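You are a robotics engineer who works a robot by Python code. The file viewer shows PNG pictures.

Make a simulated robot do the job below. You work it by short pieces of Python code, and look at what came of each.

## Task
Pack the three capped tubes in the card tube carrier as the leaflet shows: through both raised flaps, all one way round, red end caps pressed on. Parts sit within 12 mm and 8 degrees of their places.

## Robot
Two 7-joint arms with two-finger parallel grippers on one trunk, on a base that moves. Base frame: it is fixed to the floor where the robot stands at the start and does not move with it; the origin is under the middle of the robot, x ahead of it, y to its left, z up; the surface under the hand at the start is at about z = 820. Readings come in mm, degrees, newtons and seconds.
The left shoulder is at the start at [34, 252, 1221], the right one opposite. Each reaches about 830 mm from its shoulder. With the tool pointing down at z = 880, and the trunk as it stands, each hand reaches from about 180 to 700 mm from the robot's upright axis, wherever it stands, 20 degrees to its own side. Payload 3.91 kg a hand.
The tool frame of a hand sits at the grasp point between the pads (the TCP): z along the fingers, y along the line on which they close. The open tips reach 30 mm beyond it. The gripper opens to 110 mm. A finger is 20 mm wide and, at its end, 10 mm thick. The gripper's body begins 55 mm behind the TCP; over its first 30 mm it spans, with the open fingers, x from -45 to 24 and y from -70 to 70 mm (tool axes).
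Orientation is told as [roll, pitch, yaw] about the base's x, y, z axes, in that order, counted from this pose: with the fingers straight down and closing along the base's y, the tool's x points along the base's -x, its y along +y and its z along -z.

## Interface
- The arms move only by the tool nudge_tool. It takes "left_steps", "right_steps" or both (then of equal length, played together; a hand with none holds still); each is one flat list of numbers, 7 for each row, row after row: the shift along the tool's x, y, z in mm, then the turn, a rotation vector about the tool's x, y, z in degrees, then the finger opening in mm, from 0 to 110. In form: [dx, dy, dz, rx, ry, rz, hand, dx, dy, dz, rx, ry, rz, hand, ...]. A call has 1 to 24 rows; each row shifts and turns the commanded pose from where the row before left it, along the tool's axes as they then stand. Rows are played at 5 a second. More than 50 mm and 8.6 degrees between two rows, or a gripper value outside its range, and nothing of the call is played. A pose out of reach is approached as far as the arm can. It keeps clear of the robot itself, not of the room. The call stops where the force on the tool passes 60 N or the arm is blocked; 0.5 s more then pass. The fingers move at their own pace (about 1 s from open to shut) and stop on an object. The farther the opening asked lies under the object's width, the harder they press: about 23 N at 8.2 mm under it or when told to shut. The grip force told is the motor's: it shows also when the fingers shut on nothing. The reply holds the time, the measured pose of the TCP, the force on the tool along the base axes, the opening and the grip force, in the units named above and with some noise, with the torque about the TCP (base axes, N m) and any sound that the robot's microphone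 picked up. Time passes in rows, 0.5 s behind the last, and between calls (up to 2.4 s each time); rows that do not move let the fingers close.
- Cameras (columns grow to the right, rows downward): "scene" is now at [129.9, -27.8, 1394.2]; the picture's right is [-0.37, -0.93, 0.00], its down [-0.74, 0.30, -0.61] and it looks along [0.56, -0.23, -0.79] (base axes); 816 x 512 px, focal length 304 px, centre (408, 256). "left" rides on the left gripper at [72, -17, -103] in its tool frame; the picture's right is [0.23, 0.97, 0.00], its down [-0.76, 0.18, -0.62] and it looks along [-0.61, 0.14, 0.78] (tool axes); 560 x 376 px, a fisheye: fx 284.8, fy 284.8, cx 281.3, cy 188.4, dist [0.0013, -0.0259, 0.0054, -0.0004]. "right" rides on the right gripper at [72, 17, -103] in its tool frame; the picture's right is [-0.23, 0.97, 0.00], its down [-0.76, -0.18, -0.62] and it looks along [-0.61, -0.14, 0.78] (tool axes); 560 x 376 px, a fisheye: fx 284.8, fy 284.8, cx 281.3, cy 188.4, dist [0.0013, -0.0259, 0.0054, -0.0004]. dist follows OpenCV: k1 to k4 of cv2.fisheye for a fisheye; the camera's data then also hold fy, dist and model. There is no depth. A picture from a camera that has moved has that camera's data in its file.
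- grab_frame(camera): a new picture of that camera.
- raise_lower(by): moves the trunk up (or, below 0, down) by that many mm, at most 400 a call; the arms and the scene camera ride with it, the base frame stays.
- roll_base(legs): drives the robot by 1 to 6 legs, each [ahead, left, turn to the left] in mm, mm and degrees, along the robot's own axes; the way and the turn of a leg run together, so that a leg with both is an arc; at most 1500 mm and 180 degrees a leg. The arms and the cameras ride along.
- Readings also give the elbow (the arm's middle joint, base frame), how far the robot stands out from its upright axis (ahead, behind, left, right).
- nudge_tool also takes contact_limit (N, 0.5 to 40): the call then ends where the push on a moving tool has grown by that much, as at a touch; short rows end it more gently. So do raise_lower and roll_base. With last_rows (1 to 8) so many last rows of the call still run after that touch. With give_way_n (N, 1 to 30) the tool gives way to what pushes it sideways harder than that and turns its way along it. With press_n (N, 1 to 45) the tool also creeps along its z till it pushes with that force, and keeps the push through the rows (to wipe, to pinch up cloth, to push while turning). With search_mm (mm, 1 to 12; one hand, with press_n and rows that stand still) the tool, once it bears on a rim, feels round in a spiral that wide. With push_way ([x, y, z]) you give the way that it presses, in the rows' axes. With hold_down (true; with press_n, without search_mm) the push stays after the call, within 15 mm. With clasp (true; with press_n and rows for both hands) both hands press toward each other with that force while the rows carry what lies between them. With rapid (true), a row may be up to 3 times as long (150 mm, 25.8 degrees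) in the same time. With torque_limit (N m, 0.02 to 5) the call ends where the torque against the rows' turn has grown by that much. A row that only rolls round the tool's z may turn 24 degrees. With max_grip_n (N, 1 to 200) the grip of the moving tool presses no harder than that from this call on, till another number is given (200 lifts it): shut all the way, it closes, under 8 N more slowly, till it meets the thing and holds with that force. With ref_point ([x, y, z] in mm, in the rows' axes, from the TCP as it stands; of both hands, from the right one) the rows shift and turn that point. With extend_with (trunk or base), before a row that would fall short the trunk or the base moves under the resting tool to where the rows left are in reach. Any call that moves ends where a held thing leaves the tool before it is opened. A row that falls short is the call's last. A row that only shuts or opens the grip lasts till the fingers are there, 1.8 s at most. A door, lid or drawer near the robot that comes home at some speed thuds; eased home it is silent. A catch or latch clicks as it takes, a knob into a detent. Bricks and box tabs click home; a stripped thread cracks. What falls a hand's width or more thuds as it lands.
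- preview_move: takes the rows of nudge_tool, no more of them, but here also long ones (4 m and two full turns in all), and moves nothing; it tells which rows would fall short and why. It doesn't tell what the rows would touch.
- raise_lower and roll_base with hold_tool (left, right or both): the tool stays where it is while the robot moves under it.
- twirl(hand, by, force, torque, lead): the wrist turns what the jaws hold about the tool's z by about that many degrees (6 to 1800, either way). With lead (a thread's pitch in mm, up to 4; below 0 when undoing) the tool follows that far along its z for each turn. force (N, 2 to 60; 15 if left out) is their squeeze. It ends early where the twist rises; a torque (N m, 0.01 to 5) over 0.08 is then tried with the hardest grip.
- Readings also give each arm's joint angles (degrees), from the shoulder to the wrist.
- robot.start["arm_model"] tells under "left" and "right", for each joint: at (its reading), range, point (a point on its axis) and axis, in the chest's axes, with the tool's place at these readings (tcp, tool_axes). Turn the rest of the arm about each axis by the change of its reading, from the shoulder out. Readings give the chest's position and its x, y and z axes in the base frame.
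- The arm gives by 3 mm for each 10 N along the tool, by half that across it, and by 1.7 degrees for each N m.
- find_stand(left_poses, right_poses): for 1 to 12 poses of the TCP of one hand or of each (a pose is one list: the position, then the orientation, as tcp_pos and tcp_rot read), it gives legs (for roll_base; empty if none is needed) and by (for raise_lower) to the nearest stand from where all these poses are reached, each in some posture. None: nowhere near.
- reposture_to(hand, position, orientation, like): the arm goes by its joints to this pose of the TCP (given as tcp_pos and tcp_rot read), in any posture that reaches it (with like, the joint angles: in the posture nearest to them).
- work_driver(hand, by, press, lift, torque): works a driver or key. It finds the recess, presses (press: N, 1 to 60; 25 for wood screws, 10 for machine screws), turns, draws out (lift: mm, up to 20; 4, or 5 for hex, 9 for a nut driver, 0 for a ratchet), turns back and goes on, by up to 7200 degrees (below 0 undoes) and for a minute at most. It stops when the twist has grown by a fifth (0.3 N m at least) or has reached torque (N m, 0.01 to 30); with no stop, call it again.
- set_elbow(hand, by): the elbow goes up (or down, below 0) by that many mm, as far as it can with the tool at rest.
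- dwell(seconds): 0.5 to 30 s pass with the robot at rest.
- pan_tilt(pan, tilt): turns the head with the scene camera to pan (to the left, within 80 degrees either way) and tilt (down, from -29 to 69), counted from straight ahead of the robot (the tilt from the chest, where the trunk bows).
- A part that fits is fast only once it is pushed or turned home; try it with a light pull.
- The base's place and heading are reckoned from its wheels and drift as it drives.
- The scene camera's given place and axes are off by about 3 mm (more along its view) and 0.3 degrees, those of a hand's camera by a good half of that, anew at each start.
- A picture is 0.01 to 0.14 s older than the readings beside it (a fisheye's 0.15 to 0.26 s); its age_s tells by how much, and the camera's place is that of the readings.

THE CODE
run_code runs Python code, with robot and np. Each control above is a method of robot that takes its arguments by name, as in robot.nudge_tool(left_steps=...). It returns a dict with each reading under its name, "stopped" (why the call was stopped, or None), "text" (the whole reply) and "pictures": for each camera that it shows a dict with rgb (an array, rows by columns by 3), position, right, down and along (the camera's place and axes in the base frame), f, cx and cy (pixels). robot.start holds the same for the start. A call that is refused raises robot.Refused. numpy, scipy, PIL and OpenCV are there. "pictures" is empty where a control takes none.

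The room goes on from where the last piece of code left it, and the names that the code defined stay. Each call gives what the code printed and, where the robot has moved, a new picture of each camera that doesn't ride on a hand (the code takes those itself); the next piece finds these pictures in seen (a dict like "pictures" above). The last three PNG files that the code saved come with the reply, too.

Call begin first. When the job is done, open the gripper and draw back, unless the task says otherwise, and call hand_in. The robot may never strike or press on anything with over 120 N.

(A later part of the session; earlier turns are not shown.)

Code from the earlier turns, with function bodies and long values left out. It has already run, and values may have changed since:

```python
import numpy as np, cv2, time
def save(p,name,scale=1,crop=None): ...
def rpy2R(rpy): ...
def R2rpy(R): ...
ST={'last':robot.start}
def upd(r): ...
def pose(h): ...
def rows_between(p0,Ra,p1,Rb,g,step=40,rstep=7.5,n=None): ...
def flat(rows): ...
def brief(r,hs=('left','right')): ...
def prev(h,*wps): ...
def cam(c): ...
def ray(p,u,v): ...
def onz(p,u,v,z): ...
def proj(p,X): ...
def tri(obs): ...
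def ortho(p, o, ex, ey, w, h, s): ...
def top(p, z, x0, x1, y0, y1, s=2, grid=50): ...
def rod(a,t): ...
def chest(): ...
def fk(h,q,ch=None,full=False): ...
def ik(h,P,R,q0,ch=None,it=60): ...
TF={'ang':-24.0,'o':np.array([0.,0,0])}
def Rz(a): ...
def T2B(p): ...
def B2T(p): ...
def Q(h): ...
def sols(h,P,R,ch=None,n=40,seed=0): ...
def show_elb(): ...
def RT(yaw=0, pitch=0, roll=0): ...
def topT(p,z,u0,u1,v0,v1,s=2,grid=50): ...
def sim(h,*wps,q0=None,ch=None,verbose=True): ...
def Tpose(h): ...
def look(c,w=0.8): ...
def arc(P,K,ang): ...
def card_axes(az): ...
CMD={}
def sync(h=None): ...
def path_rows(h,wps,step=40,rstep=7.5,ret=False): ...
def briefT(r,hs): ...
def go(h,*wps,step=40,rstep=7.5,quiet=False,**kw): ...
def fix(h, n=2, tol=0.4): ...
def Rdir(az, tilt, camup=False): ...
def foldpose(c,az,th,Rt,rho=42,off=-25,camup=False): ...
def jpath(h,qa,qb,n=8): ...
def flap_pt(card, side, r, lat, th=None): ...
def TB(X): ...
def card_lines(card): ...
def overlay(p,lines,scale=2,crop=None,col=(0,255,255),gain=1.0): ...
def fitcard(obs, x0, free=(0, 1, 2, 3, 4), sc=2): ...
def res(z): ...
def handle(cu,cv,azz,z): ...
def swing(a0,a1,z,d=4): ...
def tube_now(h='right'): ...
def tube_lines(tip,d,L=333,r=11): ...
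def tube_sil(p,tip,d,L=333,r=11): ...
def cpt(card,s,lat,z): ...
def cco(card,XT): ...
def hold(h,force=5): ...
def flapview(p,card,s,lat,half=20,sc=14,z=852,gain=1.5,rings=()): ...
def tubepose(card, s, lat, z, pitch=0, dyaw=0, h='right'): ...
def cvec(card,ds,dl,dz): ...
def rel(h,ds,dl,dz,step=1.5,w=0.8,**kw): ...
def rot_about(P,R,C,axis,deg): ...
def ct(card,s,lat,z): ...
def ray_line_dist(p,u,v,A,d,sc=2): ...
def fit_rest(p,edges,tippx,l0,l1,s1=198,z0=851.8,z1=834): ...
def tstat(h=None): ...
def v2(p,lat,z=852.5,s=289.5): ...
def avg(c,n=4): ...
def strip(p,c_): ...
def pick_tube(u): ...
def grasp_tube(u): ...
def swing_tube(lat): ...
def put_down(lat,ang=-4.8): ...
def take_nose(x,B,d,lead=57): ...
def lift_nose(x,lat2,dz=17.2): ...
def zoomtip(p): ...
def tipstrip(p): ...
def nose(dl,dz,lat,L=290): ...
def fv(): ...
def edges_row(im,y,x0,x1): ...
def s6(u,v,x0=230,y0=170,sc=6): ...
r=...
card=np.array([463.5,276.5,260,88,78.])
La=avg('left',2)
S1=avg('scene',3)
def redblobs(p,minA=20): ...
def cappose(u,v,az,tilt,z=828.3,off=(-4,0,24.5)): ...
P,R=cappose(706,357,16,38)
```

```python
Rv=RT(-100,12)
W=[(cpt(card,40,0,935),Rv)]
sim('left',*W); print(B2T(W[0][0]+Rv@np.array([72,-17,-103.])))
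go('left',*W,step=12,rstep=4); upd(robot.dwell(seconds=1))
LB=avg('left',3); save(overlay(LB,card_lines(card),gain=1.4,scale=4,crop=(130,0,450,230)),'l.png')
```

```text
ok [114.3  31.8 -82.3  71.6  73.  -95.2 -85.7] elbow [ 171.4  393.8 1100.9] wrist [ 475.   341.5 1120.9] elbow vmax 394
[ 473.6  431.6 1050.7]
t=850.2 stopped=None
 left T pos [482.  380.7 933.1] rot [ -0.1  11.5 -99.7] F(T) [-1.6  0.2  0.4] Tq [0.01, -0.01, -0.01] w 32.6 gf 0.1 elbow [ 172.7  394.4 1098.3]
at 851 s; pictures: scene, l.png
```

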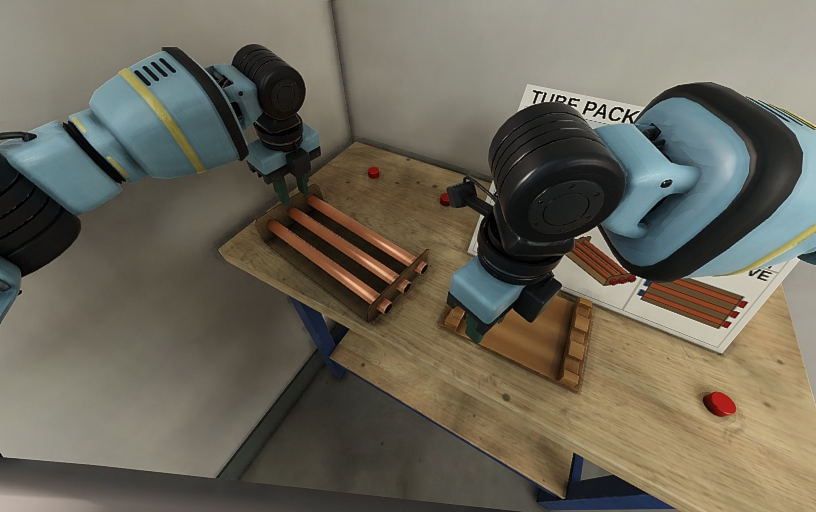

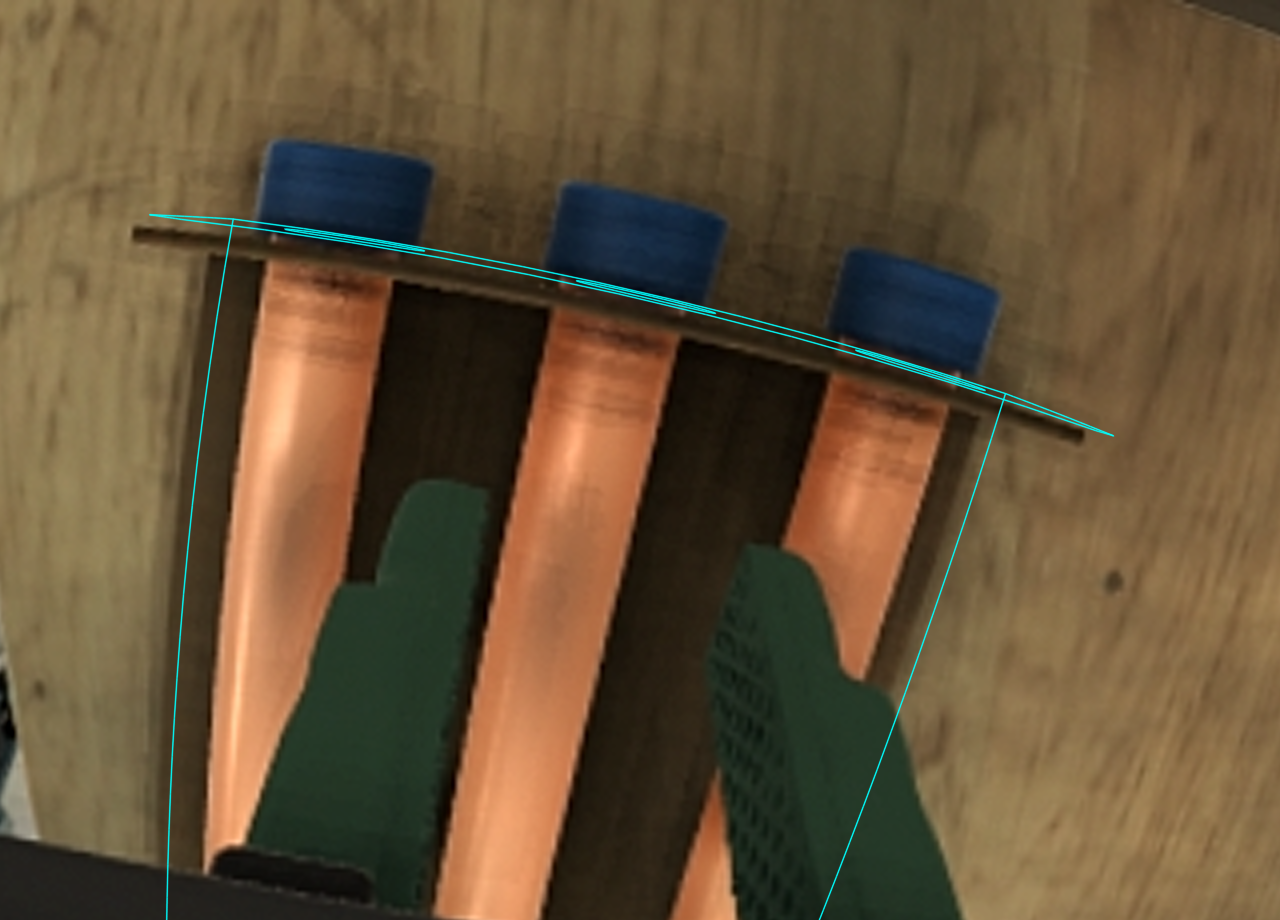

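```python
Rh=RT(80,10)
W=[(cpt(card,130,0,945),RT(-60)),(cpt(card,200,3,945),RT(20)),(cpt(card,262,3,935),Rh)]
sim('left',*W); print(cco(card,B2T(W[-1][0]+Rh@np.array([72,-17,-103.]))))
# right hand first a little further away
go('right',(T2B([400,-110,980]),RT(245)),step=15)
go('left',*W,step=15,rstep=7); upd(robot.dwell(seconds=1))
LR=avg('left',3); save(overlay(LR,card_lines(card),gain=1.4,scale=4,crop=(130,0,450,230)),'l.png')
```

```text
ok [111.6  30.5 -75.6  79.9  82.1 -99.6 -36. ] elbow [ 176.8  388.3 1087.9] wrist [ 466.2  291.8 1135. ] elbow vmax 391
ok [ 108.5   27.1  -72.4   89.2   80.7 -102.7   55.6] elbow [ 189.4  374.6 1072.1] wrist [ 451.   223.4 1135. ] elbow vmax 387
ok [ 102.9   23.8  -67.2   91.8   84.6 -101.2  121.2] elbow [ 197.1  359.4 1043.1] wrist [ 446.   194.8 1122.1] elbow vmax 371
[ 315.   -14.  1048.9]
t=852.7 stopped=None
 right T pos [ 399.2 -113.1  979.6] rot [   0.1    0.  -114.9] F(T) [-0.2 -0.8 -0.1] Tq [0.03, 0.0, 0.01] w 30.0 gf 0.1 elbow [ 488.8 -402.9 1125.7]
t=859.1 stopped=None
 left T pos [440.8 162.8 934.4] rot [ 0.6 10.3 80.2] F(T) [-0.3  0.3  0.7] Tq [-0.01, -0.01, -0.03] w 32.6 gf 0.2 elbow [ 196.   357.2 1042.5]
at 860 s; pictures: scene, l.png
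```

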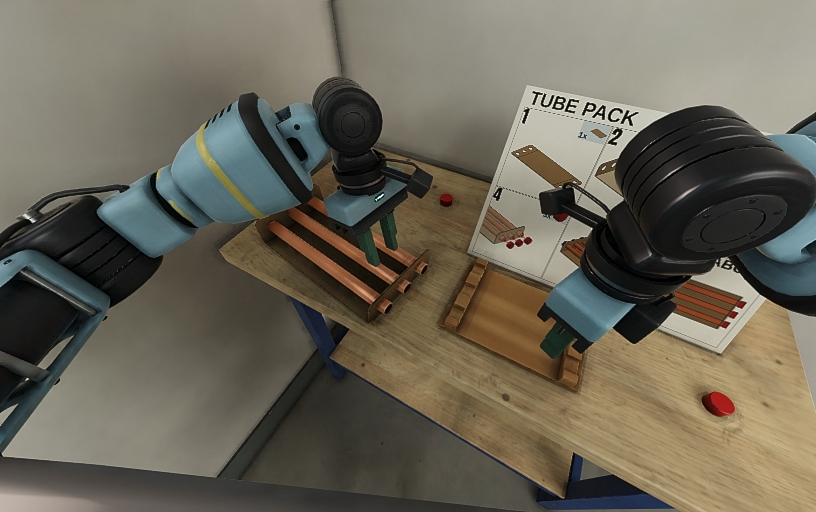

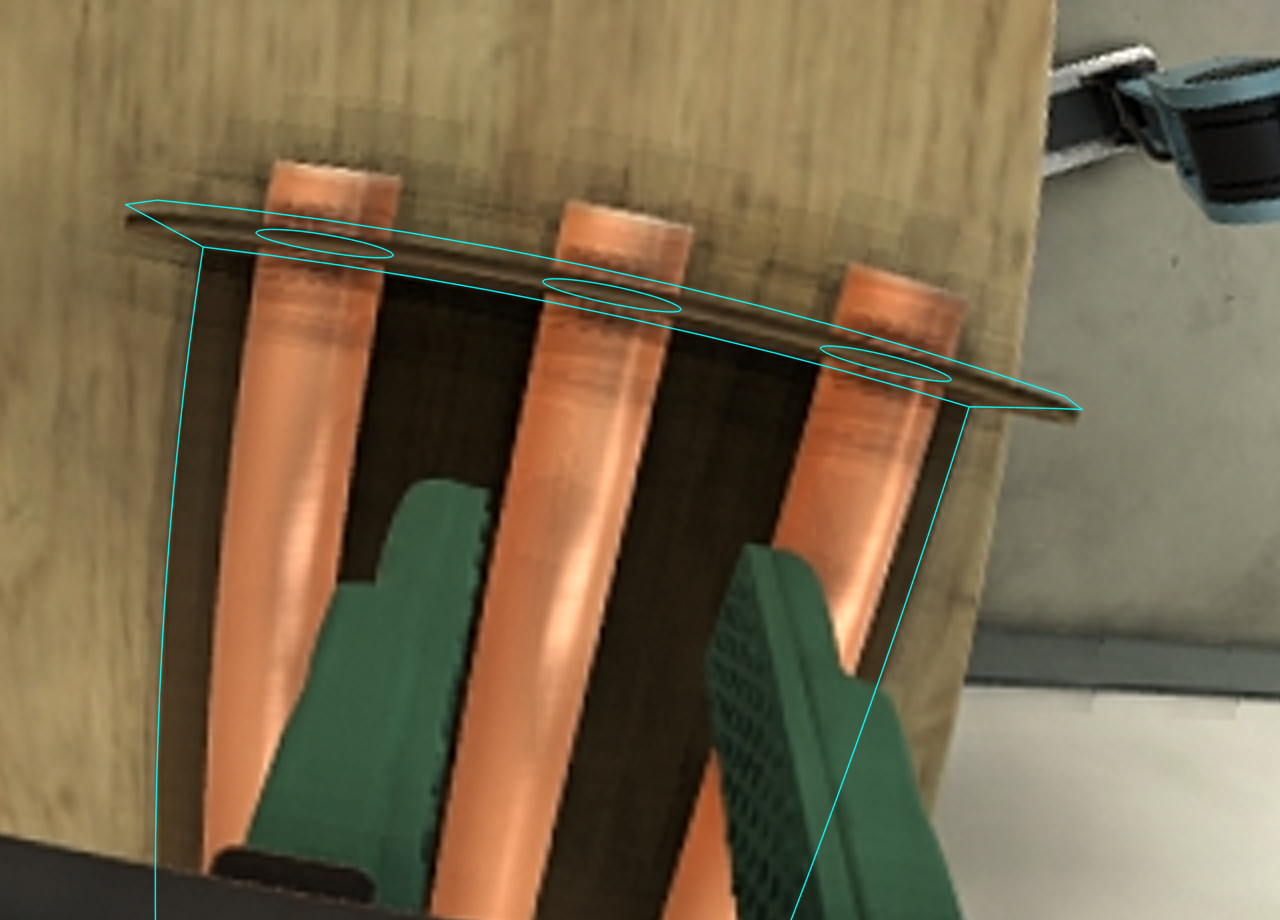

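```python
def s4(u,v): return s6(u,v,130,0,4)
obs=[(LB,-1,50,80,*s4(133,234)),(LB,-1,50,-80,*s4(1083,437)),(LB,-1,0,80,*s4(209,248)),(LB,-1,0,-80,*s4(981,410)),
     (LR,1,50,-80,*s4(124,220)),(LR,1,50,80,*s4(1079,415)),(LR,1,0,-80,*s4(201,246)),(LR,1,0,80,*s4(967,404))]
card,e=fitcard(obs,card); print(card,e)
def cz(p,u,v,z): return cco(card,B2T(onz(p,(u+.5)/2-.5,(v+.5)/2-.5,z)))
for nm,pts in (('bare',[(275,160),(402,176),(568,200),(693,227),(848,263),(967,300)]),):
    for u,v in pts: print(nm,cz(LR,*s4(u,v),850.8))
for u,v in [(270,141),(433,165),(566,183),(727,219),(850,248),(1000,292),(258,226),(419,248),(545,272),(708,305),(828,330),(980,372)]: print('blue',cz(LB,*s4(u,v),850.8))
def topC(p,card,z,s0,s1,l0,l1,sc=8,gain=1.4,tick=5):
    im=ortho(p,cpt(card,s1,l0,z),cvec(card,0,1,0),cvec(card,-1,0,0),l1-l0,s1-s0,sc); im=np.clip(im*gain,0,255).astype(np.uint8).copy()
    for s in range(int(np.ceil(s0/tick))*tick,int(s1)+1,tick):
        j=int(round((s1-s)*sc)); cv2.line(im,(0,j),(8,j),(255,255,0),1); cv2.line(im,(im.shape[1]-8,j),(im.shape[1],j),(255,255,0),1)
        if s%10==0: cv2.putText(im,str(s),(10,j+4),0,0.4,(255,255,0),1)
    for l in range(int(np.ceil(l0/tick))*tick,int(l1)+1,tick):
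        i=int(round((l-l0)*sc)); cv2.line(im,(i,0),(i,8),(255,255,0),1)
        if l%10==0: cv2.putText(im,str(l),(i-10,20),0,0.4,(255,255,0),1)
    return im
save(np.vstack([topC(LR,card,850.8,275,330,-90,90,7),topC(LB,card,850.8,-30,20,-90,90,7)]),'l.png')
save(overlay(LR,card_lines(card),gain=1.6,scale=4,crop=(130,20,450,130)),'l2.png')
```

```text
[461.2 273.8 260.7  87.5  83.6] [-2.1  0.1  2.4  0.3  0.8 -3.   1.5 -3.1 -0.8  0.2  0.8 -0.2  0.9 -2.4  1.8 -3.8]
bare [308.3 -61.1 850.8]
bare [308.3 -38.9 850.8]
bare [309.  -10.6 850.8]
bare [308.9  11.  850.8]
bare [309.4  38.8 850.8]
bare [309.   61.9 850.8]
blue [-19.7  64.2 850.8]
blue [-19.3  35.8 850.8]
blue [-20.3  13.5 850.8]
blue [-20.3 -14.1 850.8]
blue [-20.9 -36.  850.8]
blue [-21.3 -64.7 850.8]
blue [ -4.6  63.6 850.8]
blue [ -4.8  35.3 850.8]
blue [ -4.5  13.7 850.8]
blue [ -4.9 -14.5 850.8]
blue [ -5.7 -35.9 850.8]
blue [ -6.1 -65.2 850.8]
at 860 s; pictures: l.png, l2.png
```

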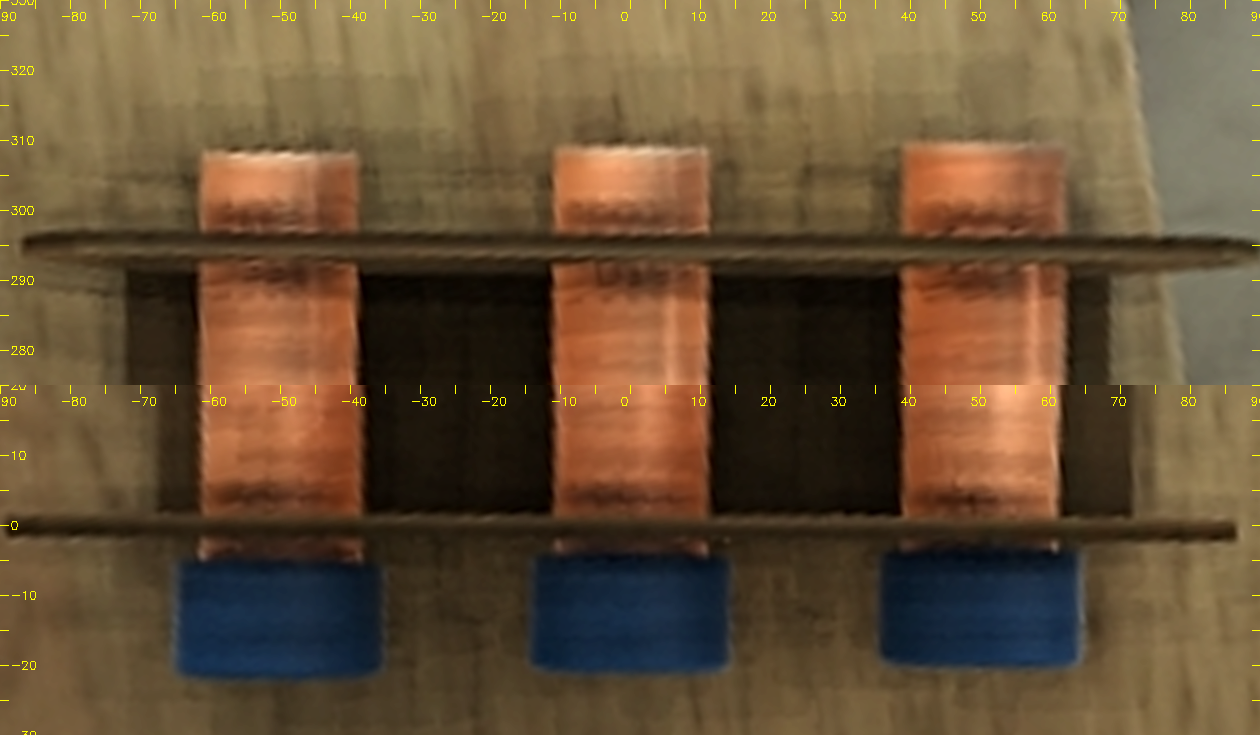

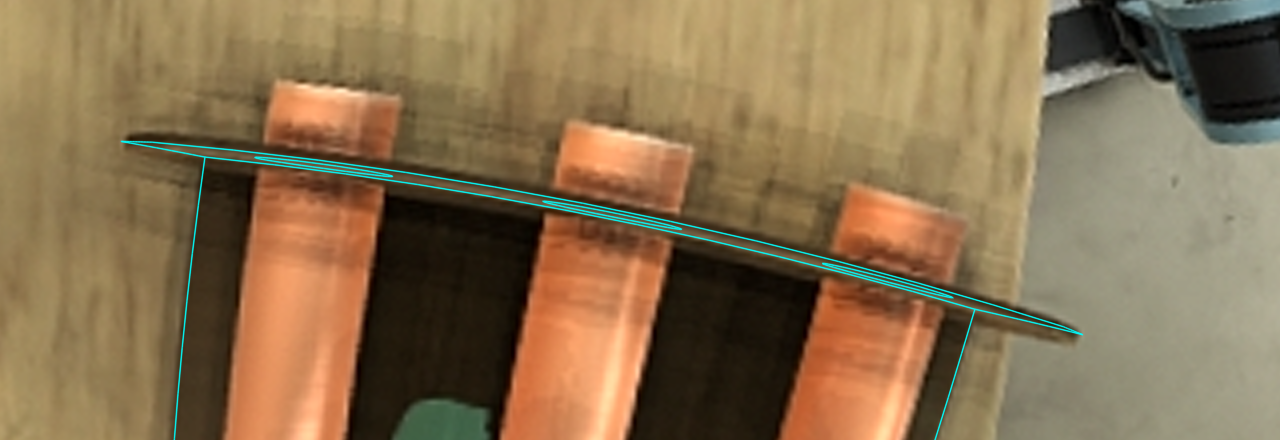

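```python
go('left',(T2B([460,300,960]),RT(70,0)),step=15,rstep=5); upd(robot.dwell(seconds=.8))
La=avg('left',2); save(overlay(La,card_lines(card),gain=1.2),'l.png')
for c,st in redblobs(La): print(np.round(c,1),st,B2T(onz(La,*c,828)))
P,R=cappose(713,152,8,45,off=(-5,0,25))
WR=[(T2B([440,20,985]),RT(225,10)),(T2B([560,135,975]),RT(195,35)),(P+T2B([-25,-3,75])-T2B([0,0,0]),R)]
sim('right',*WR,(P,R)); prev('right',*WR,(P,R))
```

```text
t=862.6 stopped=None
 left T pos [460.2 300.2 956.7] rot [ 0.1  0.1 69.8] F(T) [0.6 0.7 0.3] Tq [-0.02, 0.02, 0.0] w 32.6 gf 0.0 elbow [ 174.3  389.7 1077.1]
[23.2 26.3] [ 16  14  14  23 196] [712.9 163.8 828. ]
[ 78.4 181. ] [ 70 171  18  21 291] [720.2 368.3 828. ]
ok [ 120.    24.4  -82.3  111.2   85.2  -93.1 -114.6] elbow [ 498.7 -298.  1131. ] wrist [ 416.5   -3.4 1172.1] elbow vmax -298
ok [120.5   7.3 -90.7  82.8  57.2 -86.7 -94.4] elbow [ 475.9 -201.1 1130.2] wrist [ 454.5  106.8 1130.6] elbow vmax -201
ok [115.2   0.8 -96.5  56.8  46.  -72.4 -97.6] elbow [ 459.3 -166.9 1096.7] wrist [ 540.8  128.4 1058.8] elbow vmax -167
ok [ 107.8   -5.1  -98.8   40.1   43.6  -61.3 -100.6] elbow [ 436.3 -140.1 1053.6] wrist [565.7 131.3 983.8] elbow vmax -140
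every row is in reach
at 863 s; pictures: scene, l.png
```

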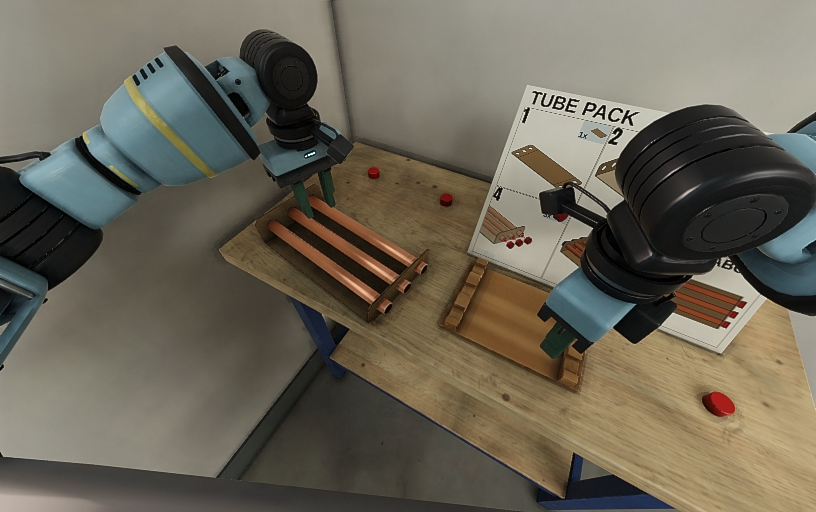

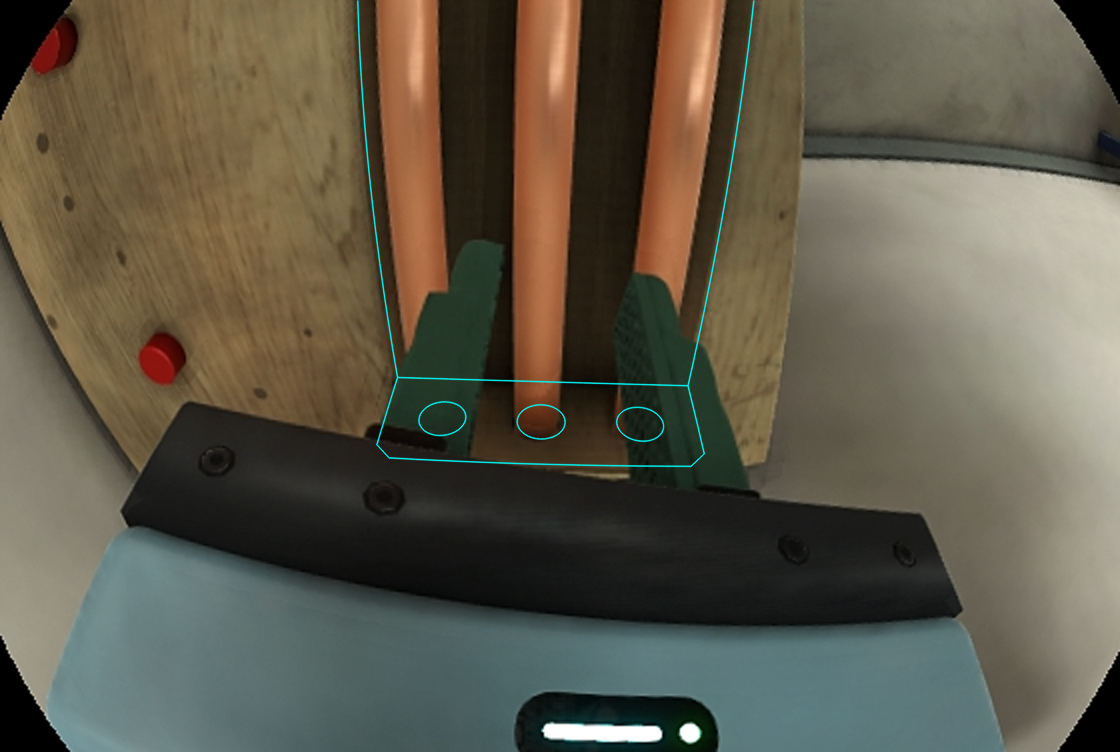

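```python
go('left',(T2B([450,325,960]),RT(60,0)),step=10,rstep=4,quiet=True)
P,R=cappose(713,160,8,45,off=(-5,0,25))
WR=[(T2B([440,20,985]),RT(225,10),44),(T2B([560,140,975]),RT(195,35)),(P+T2B([-15,-2,60])-T2B([0,0,0]),R)]
go('right',*WR,step=14,rstep=4); upd(robot.dwell(seconds=1))
Ra=avg('right',3); save(overlay(Ra,[],gain=1.2),'r.png')
for c,st in redblobs(Ra): print(np.round(c,1),st,B2T(onz(Ra,*c,828)))
La=avg('left',2); save(overlay(La,[],gain=1.2),'l.png')
for c,st in redblobs(La): print('L',np.round(c,1),st,B2T(onz(La,*c,828)))
```

```text
t=872.1 stopped=None
 right T pos [682.9 155.5 908.6] rot [  -0.3   45.  -172.2] F(T) [-0.5  0.1  0.7] Tq [0.0, 0.02, -0.01] w 44.0 gf 0.1 elbow [ 451.5 -152.8 1083.9]
[291.9 160.8] [ 274  143   38   38 1084] [705.2 158.2 828. ]
[ 89. 170.] [ 81 157  17  27 368] [712.1 364.2 828. ]
L [10.5 52.4] [  4  40  13  24 226] [716.  157.4 828. ]
L [ 85.1 193.4] [ 77 184  18  19 236] [722.6 366.7 828. ]
at 873 s; pictures: scene, r.png, l.png
```

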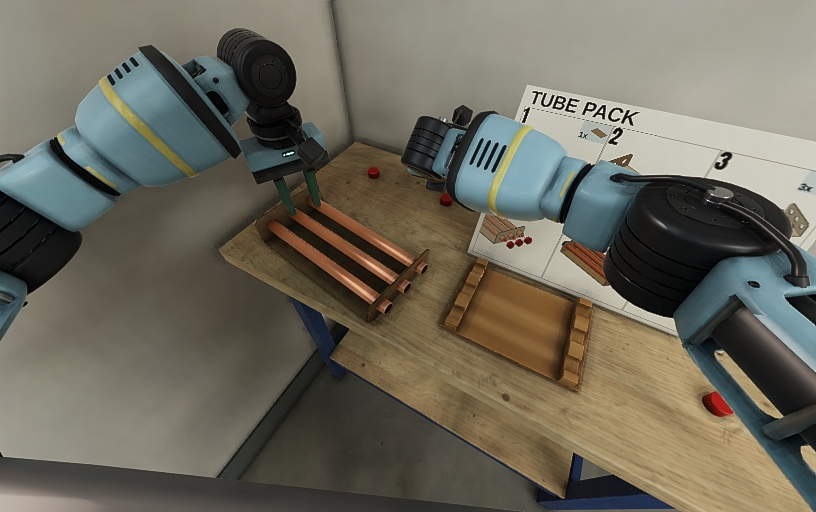

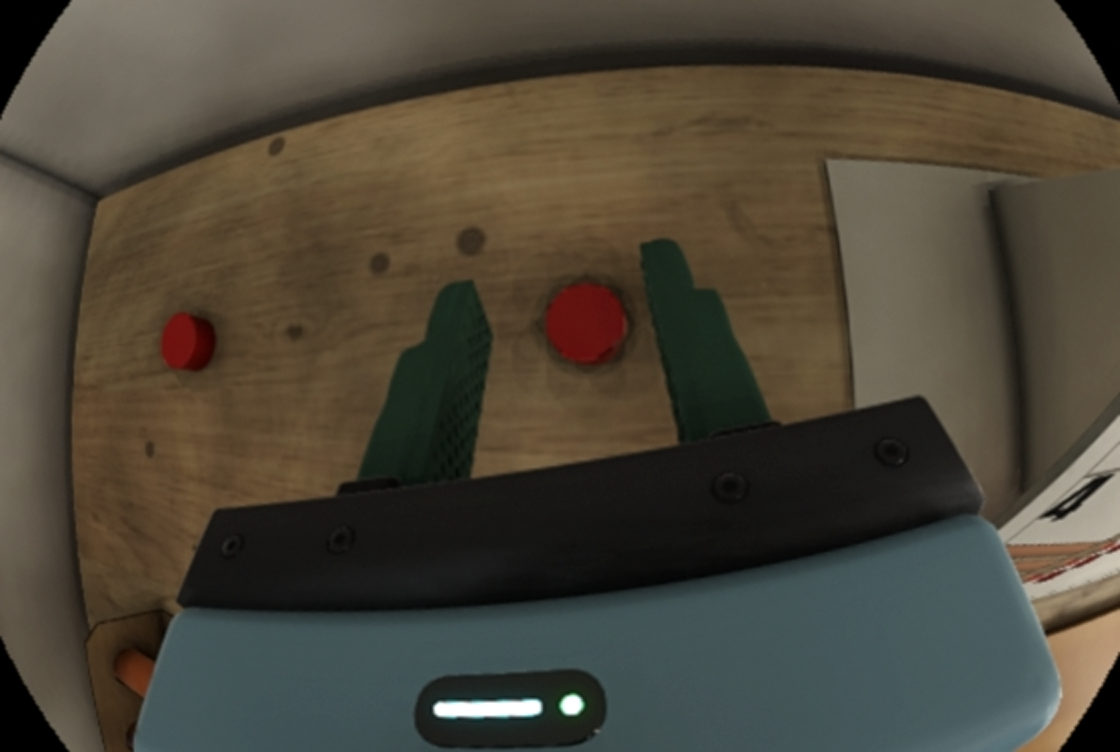

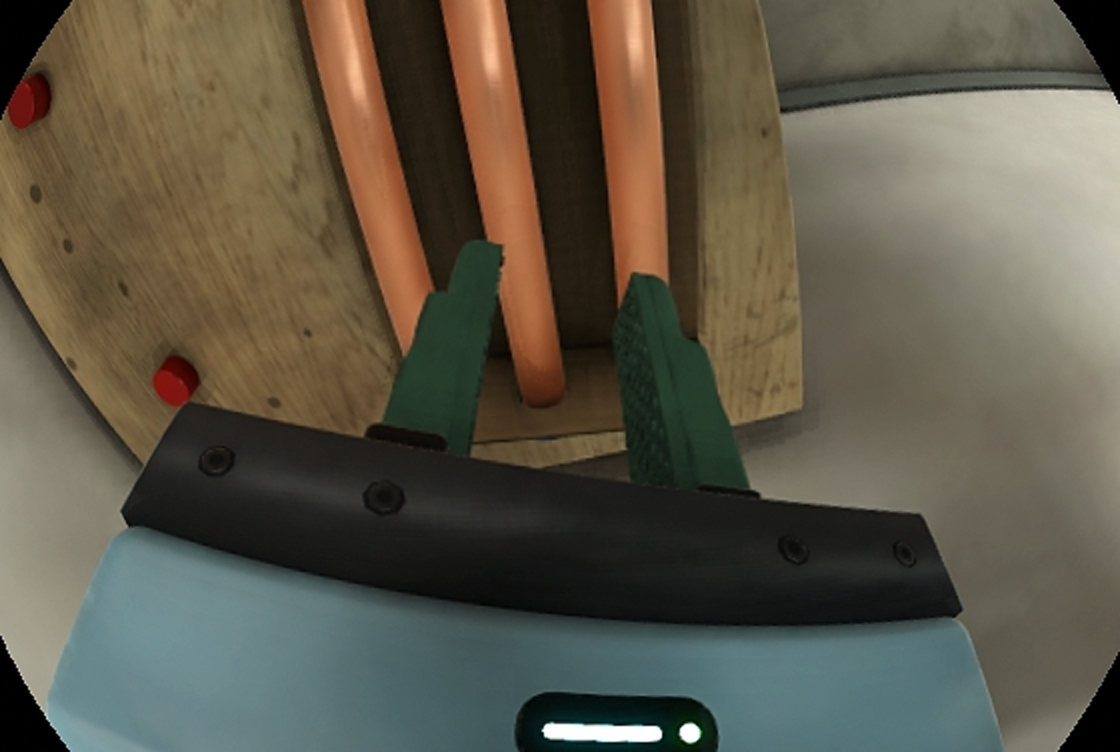

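```python
def toolT(h,X):
    p,R=pose(h); return B2T(np.atleast_2d(X)@R.T+p)
def finger_lines(h,w=None):
    w=ST['last'][h+'_grip_width'] if w is None else w; L=[]
    for sg in (-1,1):
        pts=np.array([[10,sg*w/2,-30],[10,sg*w/2,30],[-10,sg*w/2,30],[-10,sg*w/2,-30]],float)
        L.append(toolT(h,np.vstack([np.linspace(pts[i],pts[i+1],8) for i in range(3)])))
    return L
def cyl_lines(c,e,r=14,hl=8):
    e=np.array(e,float); e1=np.cross(e,[0.3,0.5,0.81]); e1/=np.linalg.norm(e1); e2=np.cross(e,e1); ph=np.linspace(0,2*np.pi,49)
    ring=r*(np.outer(np.cos(ph),e1)+np.outer(np.sin(ph),e2)); return [np.array(c)+ring+k*hl*e for k in (-1,1)]
capT=np.array([705.5,158.2,828.])
P,R=cappose(capT[0],capT[1],8,45,off=(-5,0,25))
go('right',(P+[0,0,22],R),step=4,rstep=2); upd(robot.dwell(seconds=1))
Ra=avg('right',3); save(overlay(Ra,finger_lines('right')+cyl_lines(capT,[0,0,1]),gain=1.5,scale=6,crop=(190,80,400,250)),'r.png')
for c,st in redblobs(Ra): print(np.round(c,1),st,B2T(onz(Ra,*c,828)))
```

```text
t=875.3 stopped=None
 right T pos [687.8 156.3 870.9] rot [  -0.3   44.9 -172.3] F(T) [ 0.6  0.2 -0.2] Tq [-0.02, -0.04, -0.02] w 44.0 gf 0.2 elbow [ 439.9 -143.  1062. ]
[ 63.3 169.5] [ 55 155  18  30 400] [713.1 365.8 828. ]
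at 876 s; pictures: scene, r.png
```

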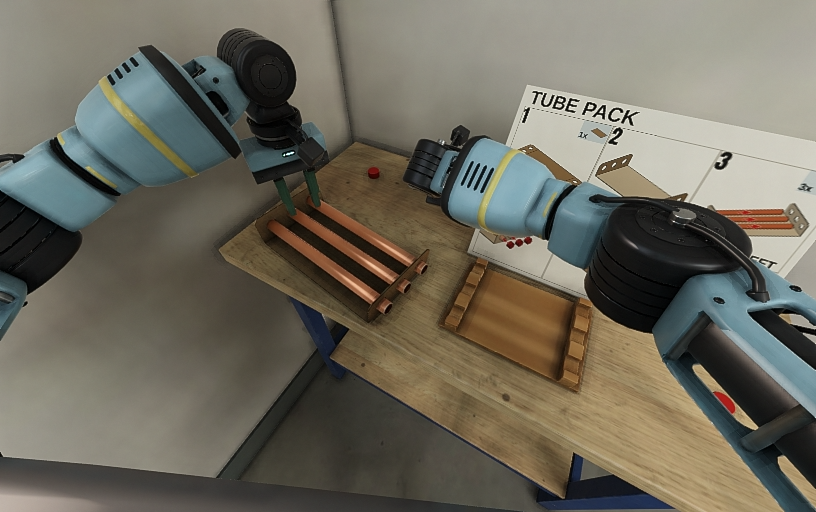

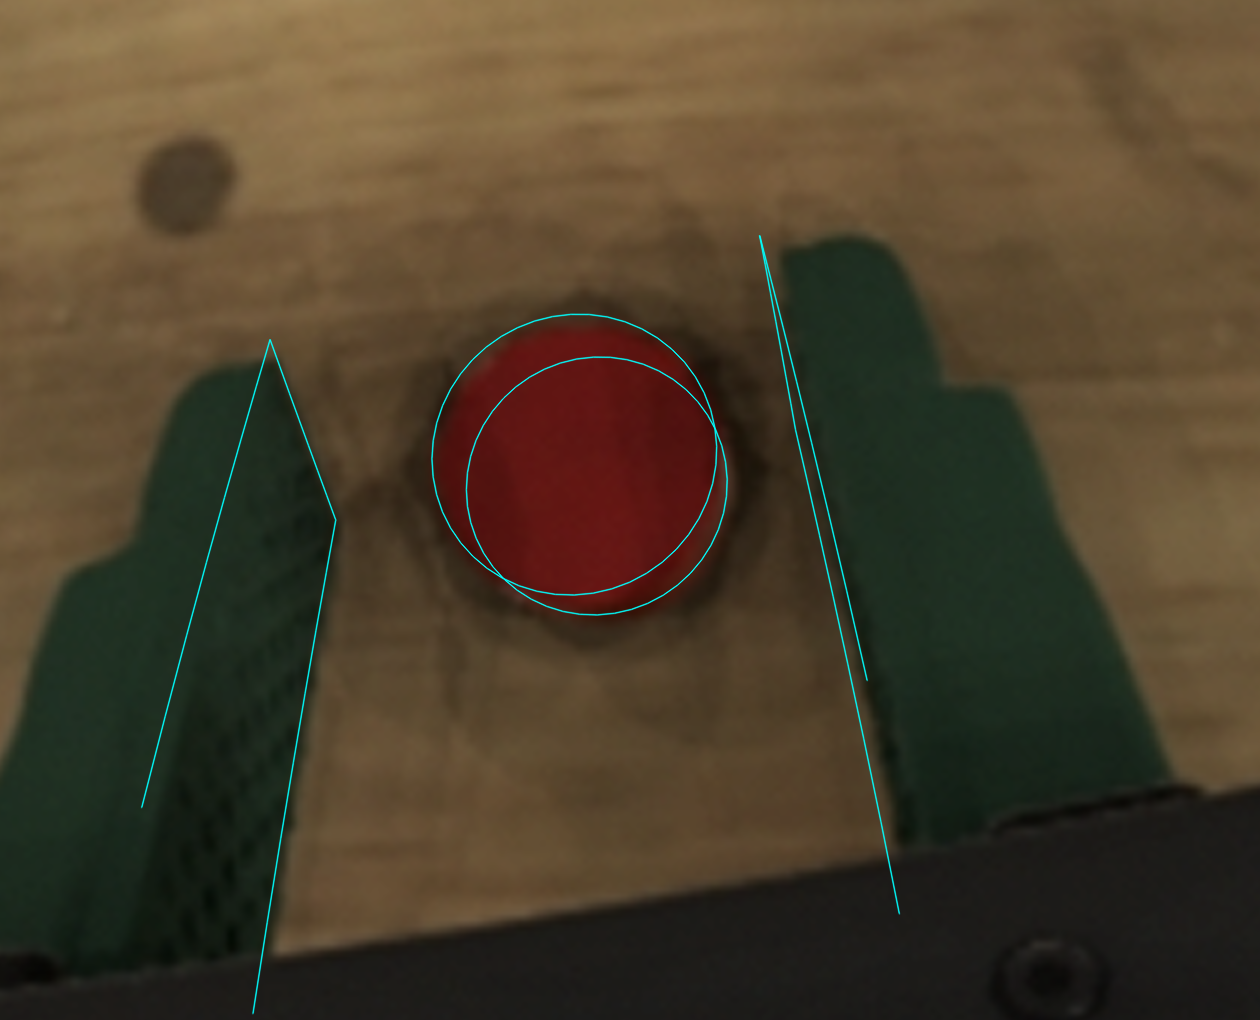

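```python
P,R=cappose(705.3,157.9,8,45,off=(-5,0,25))
go('right',(P+[0,0,5],R),step=2,contact_limit=3,quiet=True); upd(robot.dwell(seconds=.6)); briefT(ST['last'],('right',))
for k in (2,0.5,-0.7,-1.7):
    r=go('right',(P+[0,0,k],R),step=0.6,quiet=True); r=upd(robot.dwell(seconds=1)); print(k,Tpose('right')[0],r['right_mean force'])
    if r['right_mean force'][2]>1.0: break
Ra=avg('right',3); save(overlay(Ra,finger_lines('right')+cyl_lines(capT,[0,0,1]),gain=1.8,scale=6,crop=(190,80,400,250)),'r.png')
```

```text
t=879.0 stopped=None
 right T pos [688.5 155.8 854.5] rot [  -0.3   45.  -172.2] F(T) [0.2 0.6 1.2] Tq [-0.03, 0.0, 0.0] w 44.0 gf 0.0 elbow [ 435.8 -140.9 1051.9]
2 [688.9 156.  850.8] [-0.24, 0.25, -0.4]
0.5 [689.7 155.1 848.7] [-0.13, 0.07, 0.02]
-0.7 [689.7 155.1 848.7] [0.0, -0.29, 0.04]
-1.7 [688.6 156.6 848.1] [-0.03, -0.11, 2.23]
at 886 s; pictures: scene, r.png
```

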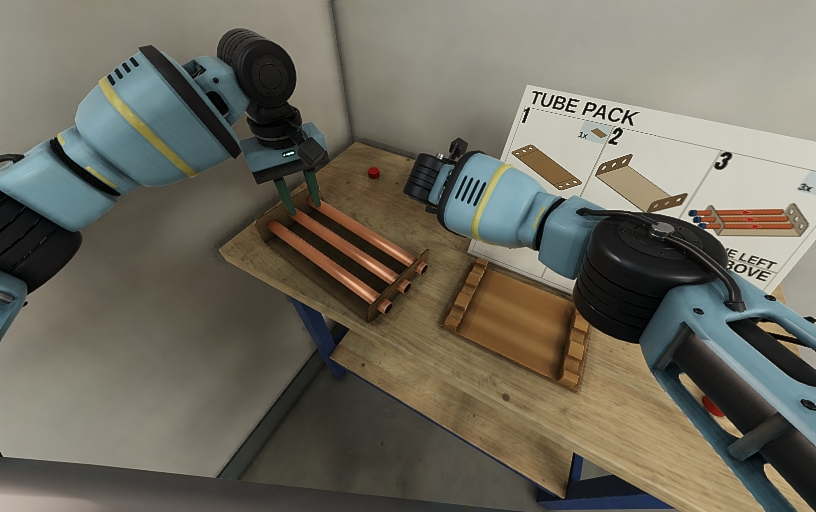

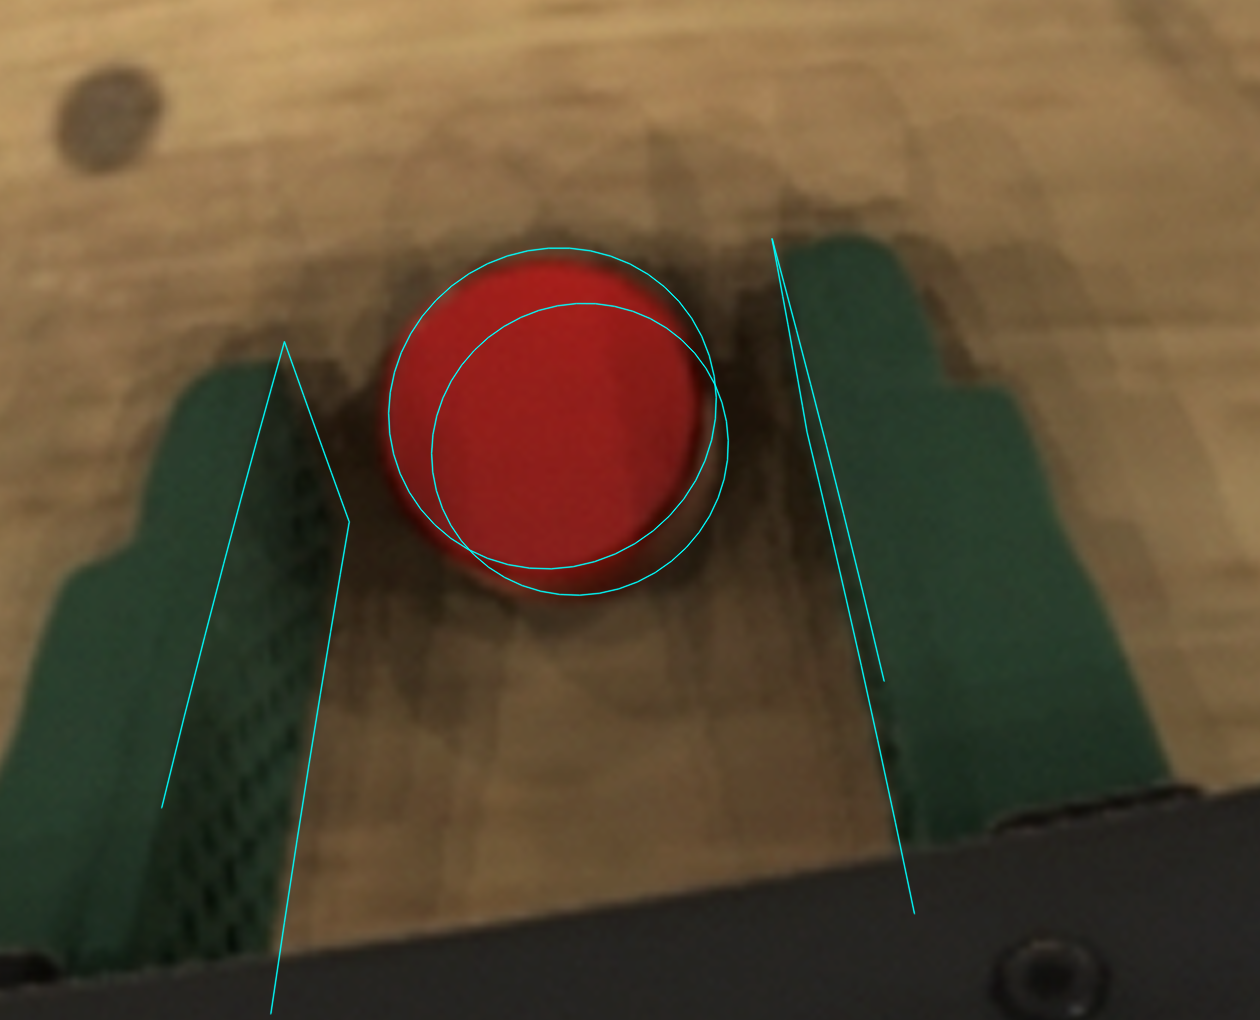

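```python
def dT(du,dv,dz): return Rz(TF['ang'])@np.array([du,dv,dz],float)
p,R=CMD['right']
go('right',(p+[0,0,1.3],R),step=0.6,quiet=True)
go('right',(p+dT(1.4,0.7,1.2),R),step=0.6,quiet=True); r=upd(robot.dwell(seconds=1)); print(Tpose('right')[0],r['right_mean force'])
Ra0=avg('right',2)
go('right',(None,None,33),quiet=True)
go('right',(None,None,0),quiet=True); r=upd(robot.dwell(seconds=1)); briefT(r,('right',)); print(r['right_mean force'])
Ra=avg('right',3); Pg=pose('right')
save(np.hstack([overlay(q,[],gain=1.8,scale=5,crop=(215,90,365,220)) for q in (Ra0,Ra)]),'r.png')
```

```text
[690.7 156.4 848.9] [0.39, -0.02, 0.24]
t=891.3 stopped=None
 right T pos [690.5 156.7 848.1] rot [  -0.3   45.  -172.3] F(T) [0.3 0.  0.8] Tq [-0.01, -0.01, -0.01] w 27.6 gf 23.2 elbow [ 432.1 -137.2 1047.7]
[0.1, 0.0, 0.18]
at 891 s; pictures: scene, r.png
```

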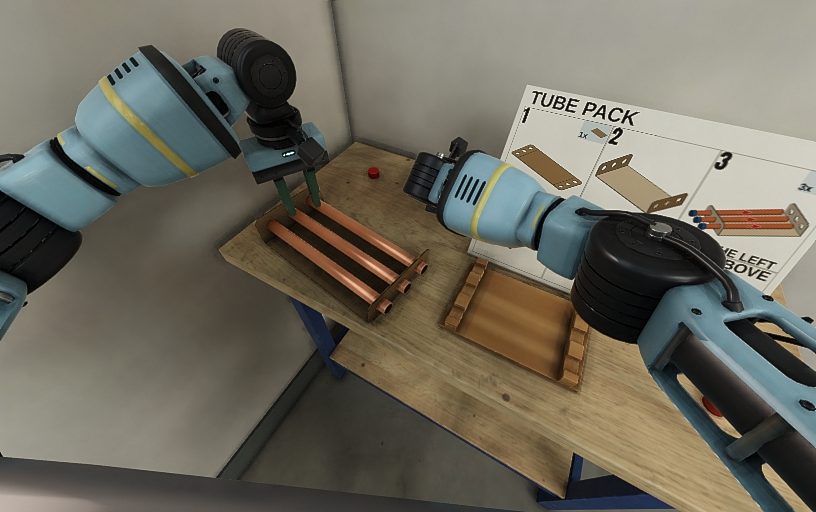

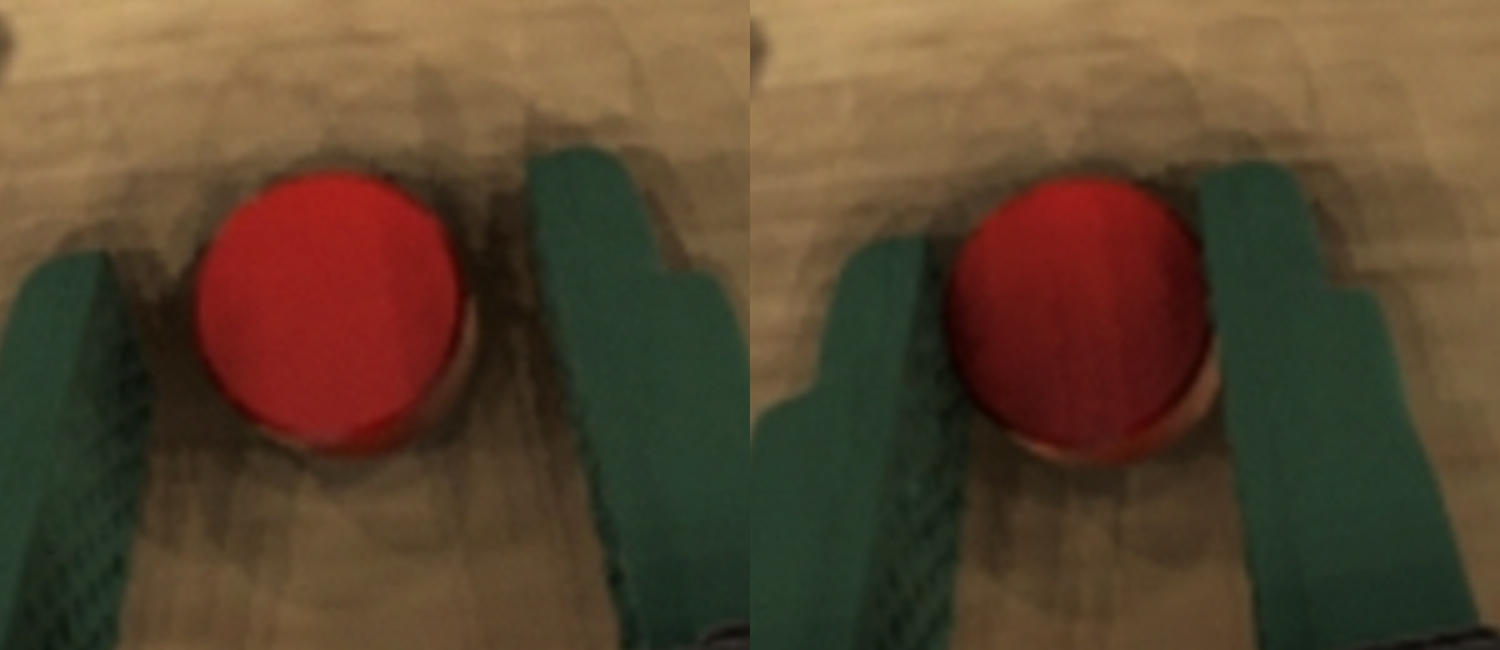

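```python
p,R=CMD['right']
go('right',(p+[0,0,15],R),step=2,quiet=True)
go('right',(p+dT(-20,0,75),R),step=8); upd(robot.dwell(seconds=.7))
Rb=avg('right',2); save(np.hstack([overlay(q,[],gain=1.8,scale=5,crop=(215,90,365,220)) for q in (Ra,Rb)]),'r.png')
CAP={'c':np.array([-4.5,0,24.5]),'e':np.array([-1,0,1])/np.sqrt(2)}
def presspose(s,lat,z,dp=0,dyaw=0):
    # pose that puts the cap's centre at card coords, mouth toward the tube end
    R=RT(card[2]-180+dyaw,-45+dp); return cpt(card,s,lat,z)-R@CAP['c'],R
WP=[(T2B([560,130,975]),RT(195,35)),(T2B([460,60,975]),RT(170,10)),(T2B([430,50,960]),RT(120,-20)),presspose(365,0,900)]
sim('right',*WP,presspose(330,0,851),presspose(330,50,851),presspose(330,-50,851)); prev('right',*WP,presspose(330,0,851),presspose(330,50,851),presspose(330,-50,851))
```

```text
t=895.3 stopped=None
 right T pos [667.9 156.5 924.3] rot [  -0.3   45.  -172.3] F(T) [-0.   0.5 -0.4] Tq [0.02, 0.05, -0.02] w 27.6 gf 23.1 elbow [ 456.8 -159.6 1090.3]
ok [119.9   8.2 -89.5  84.   56.5 -87.8 -94.7] elbow [ 477.6 -205.9 1125.2] wrist [ 454.6  101.8 1130.6] elbow vmax -176
ok [ 114.8   12.6  -78.    96.1   78.3 -105.9  -65.4] elbow [ 486.  -231.2 1101.8] wrist [ 427.3   65.8 1162.1] elbow vmax -211
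ok [100.6  22.6 -64.6 105.3  84.5 -92.5 -17.8] elbow [ 487.5 -294.7 1031.8] wrist [ 462.4   -6.2 1138.6] elbow vmax -237
ok [ 79.8  34.7 -61.4 127.9  48.9 -69.9  23.9] elbow [ 448.2 -383.4  947.6] wrist [ 400.6  -95.6 1048.6] elbow vmax -316
ok [ 76.7  29.6 -65.3 119.2  42.9 -64.7  21.3] elbow [ 437.1 -358.8  924.3] wrist [406.3 -61.  999.6] elbow vmax -359
ok [ 74.6  25.7 -67.9 124.3  35.8 -70.   27.9] elbow [ 427.1 -339.5  908.8] wrist [356.9 -53.  999.6] elbow vmax -339
ok [ 79.1  32.5 -63.8 112.9  50.4 -60.   13.9] elbow [ 445.6 -371.8  939.9] wrist [455.6 -69.1 999.6] elbow vmax -353
every row is in reach
at 896 s; pictures: scene, r.png
```

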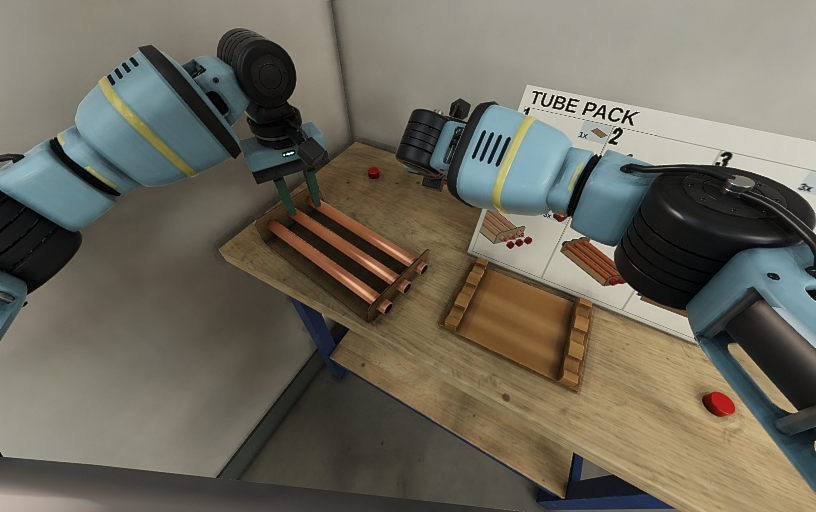

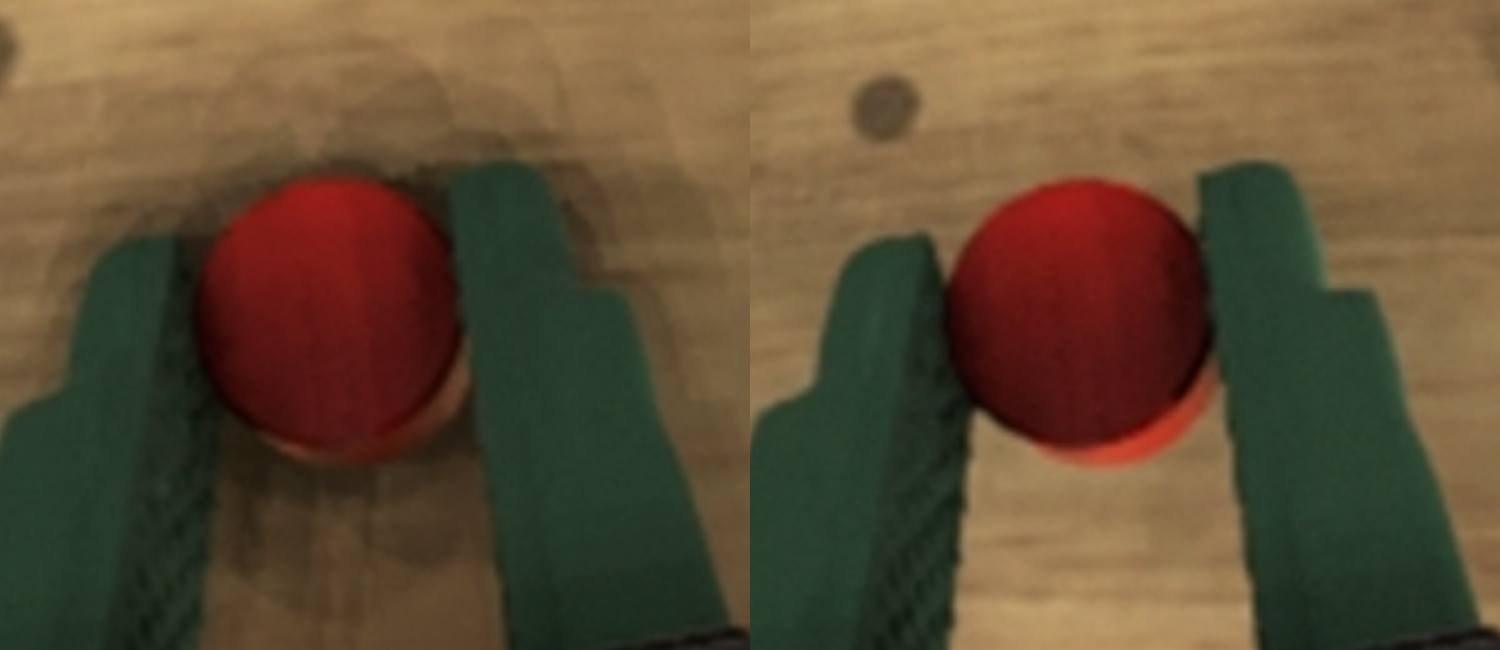

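```python
go('right',*WP,step=14,rstep=5); upd(robot.dwell(seconds=.8)); show_elb()
Ra=avg('right',2); save(overlay(Ra,card_lines(card),gain=1.3),'r.png')
```

```text
t=905.0 stopped=None
 right T pos [419.3  35.1 913.9] rot [  0.1 -45.2  80.6] F(T) [0.3 0.5 0.6] Tq [-0.01, -0.02, 0.01] w 27.6 gf 23.0 elbow [ 467.1 -393.6  992.2]
elbows(T) L [ 159.8  400.8 1084.5] R [ 469.3 -392.1  990.3] qL [109.4, 34.0, -70.4, 80.7, 80.3, -103.2, 80.4] qR [89.6, 38.4, -73.1, 128.4, 49.2, -62.2, 31.2] base [-48.3, -112.4, -0.2] chest [1.4, -113.0, 1127.5]
at 906 s; pictures: scene, r.png
```

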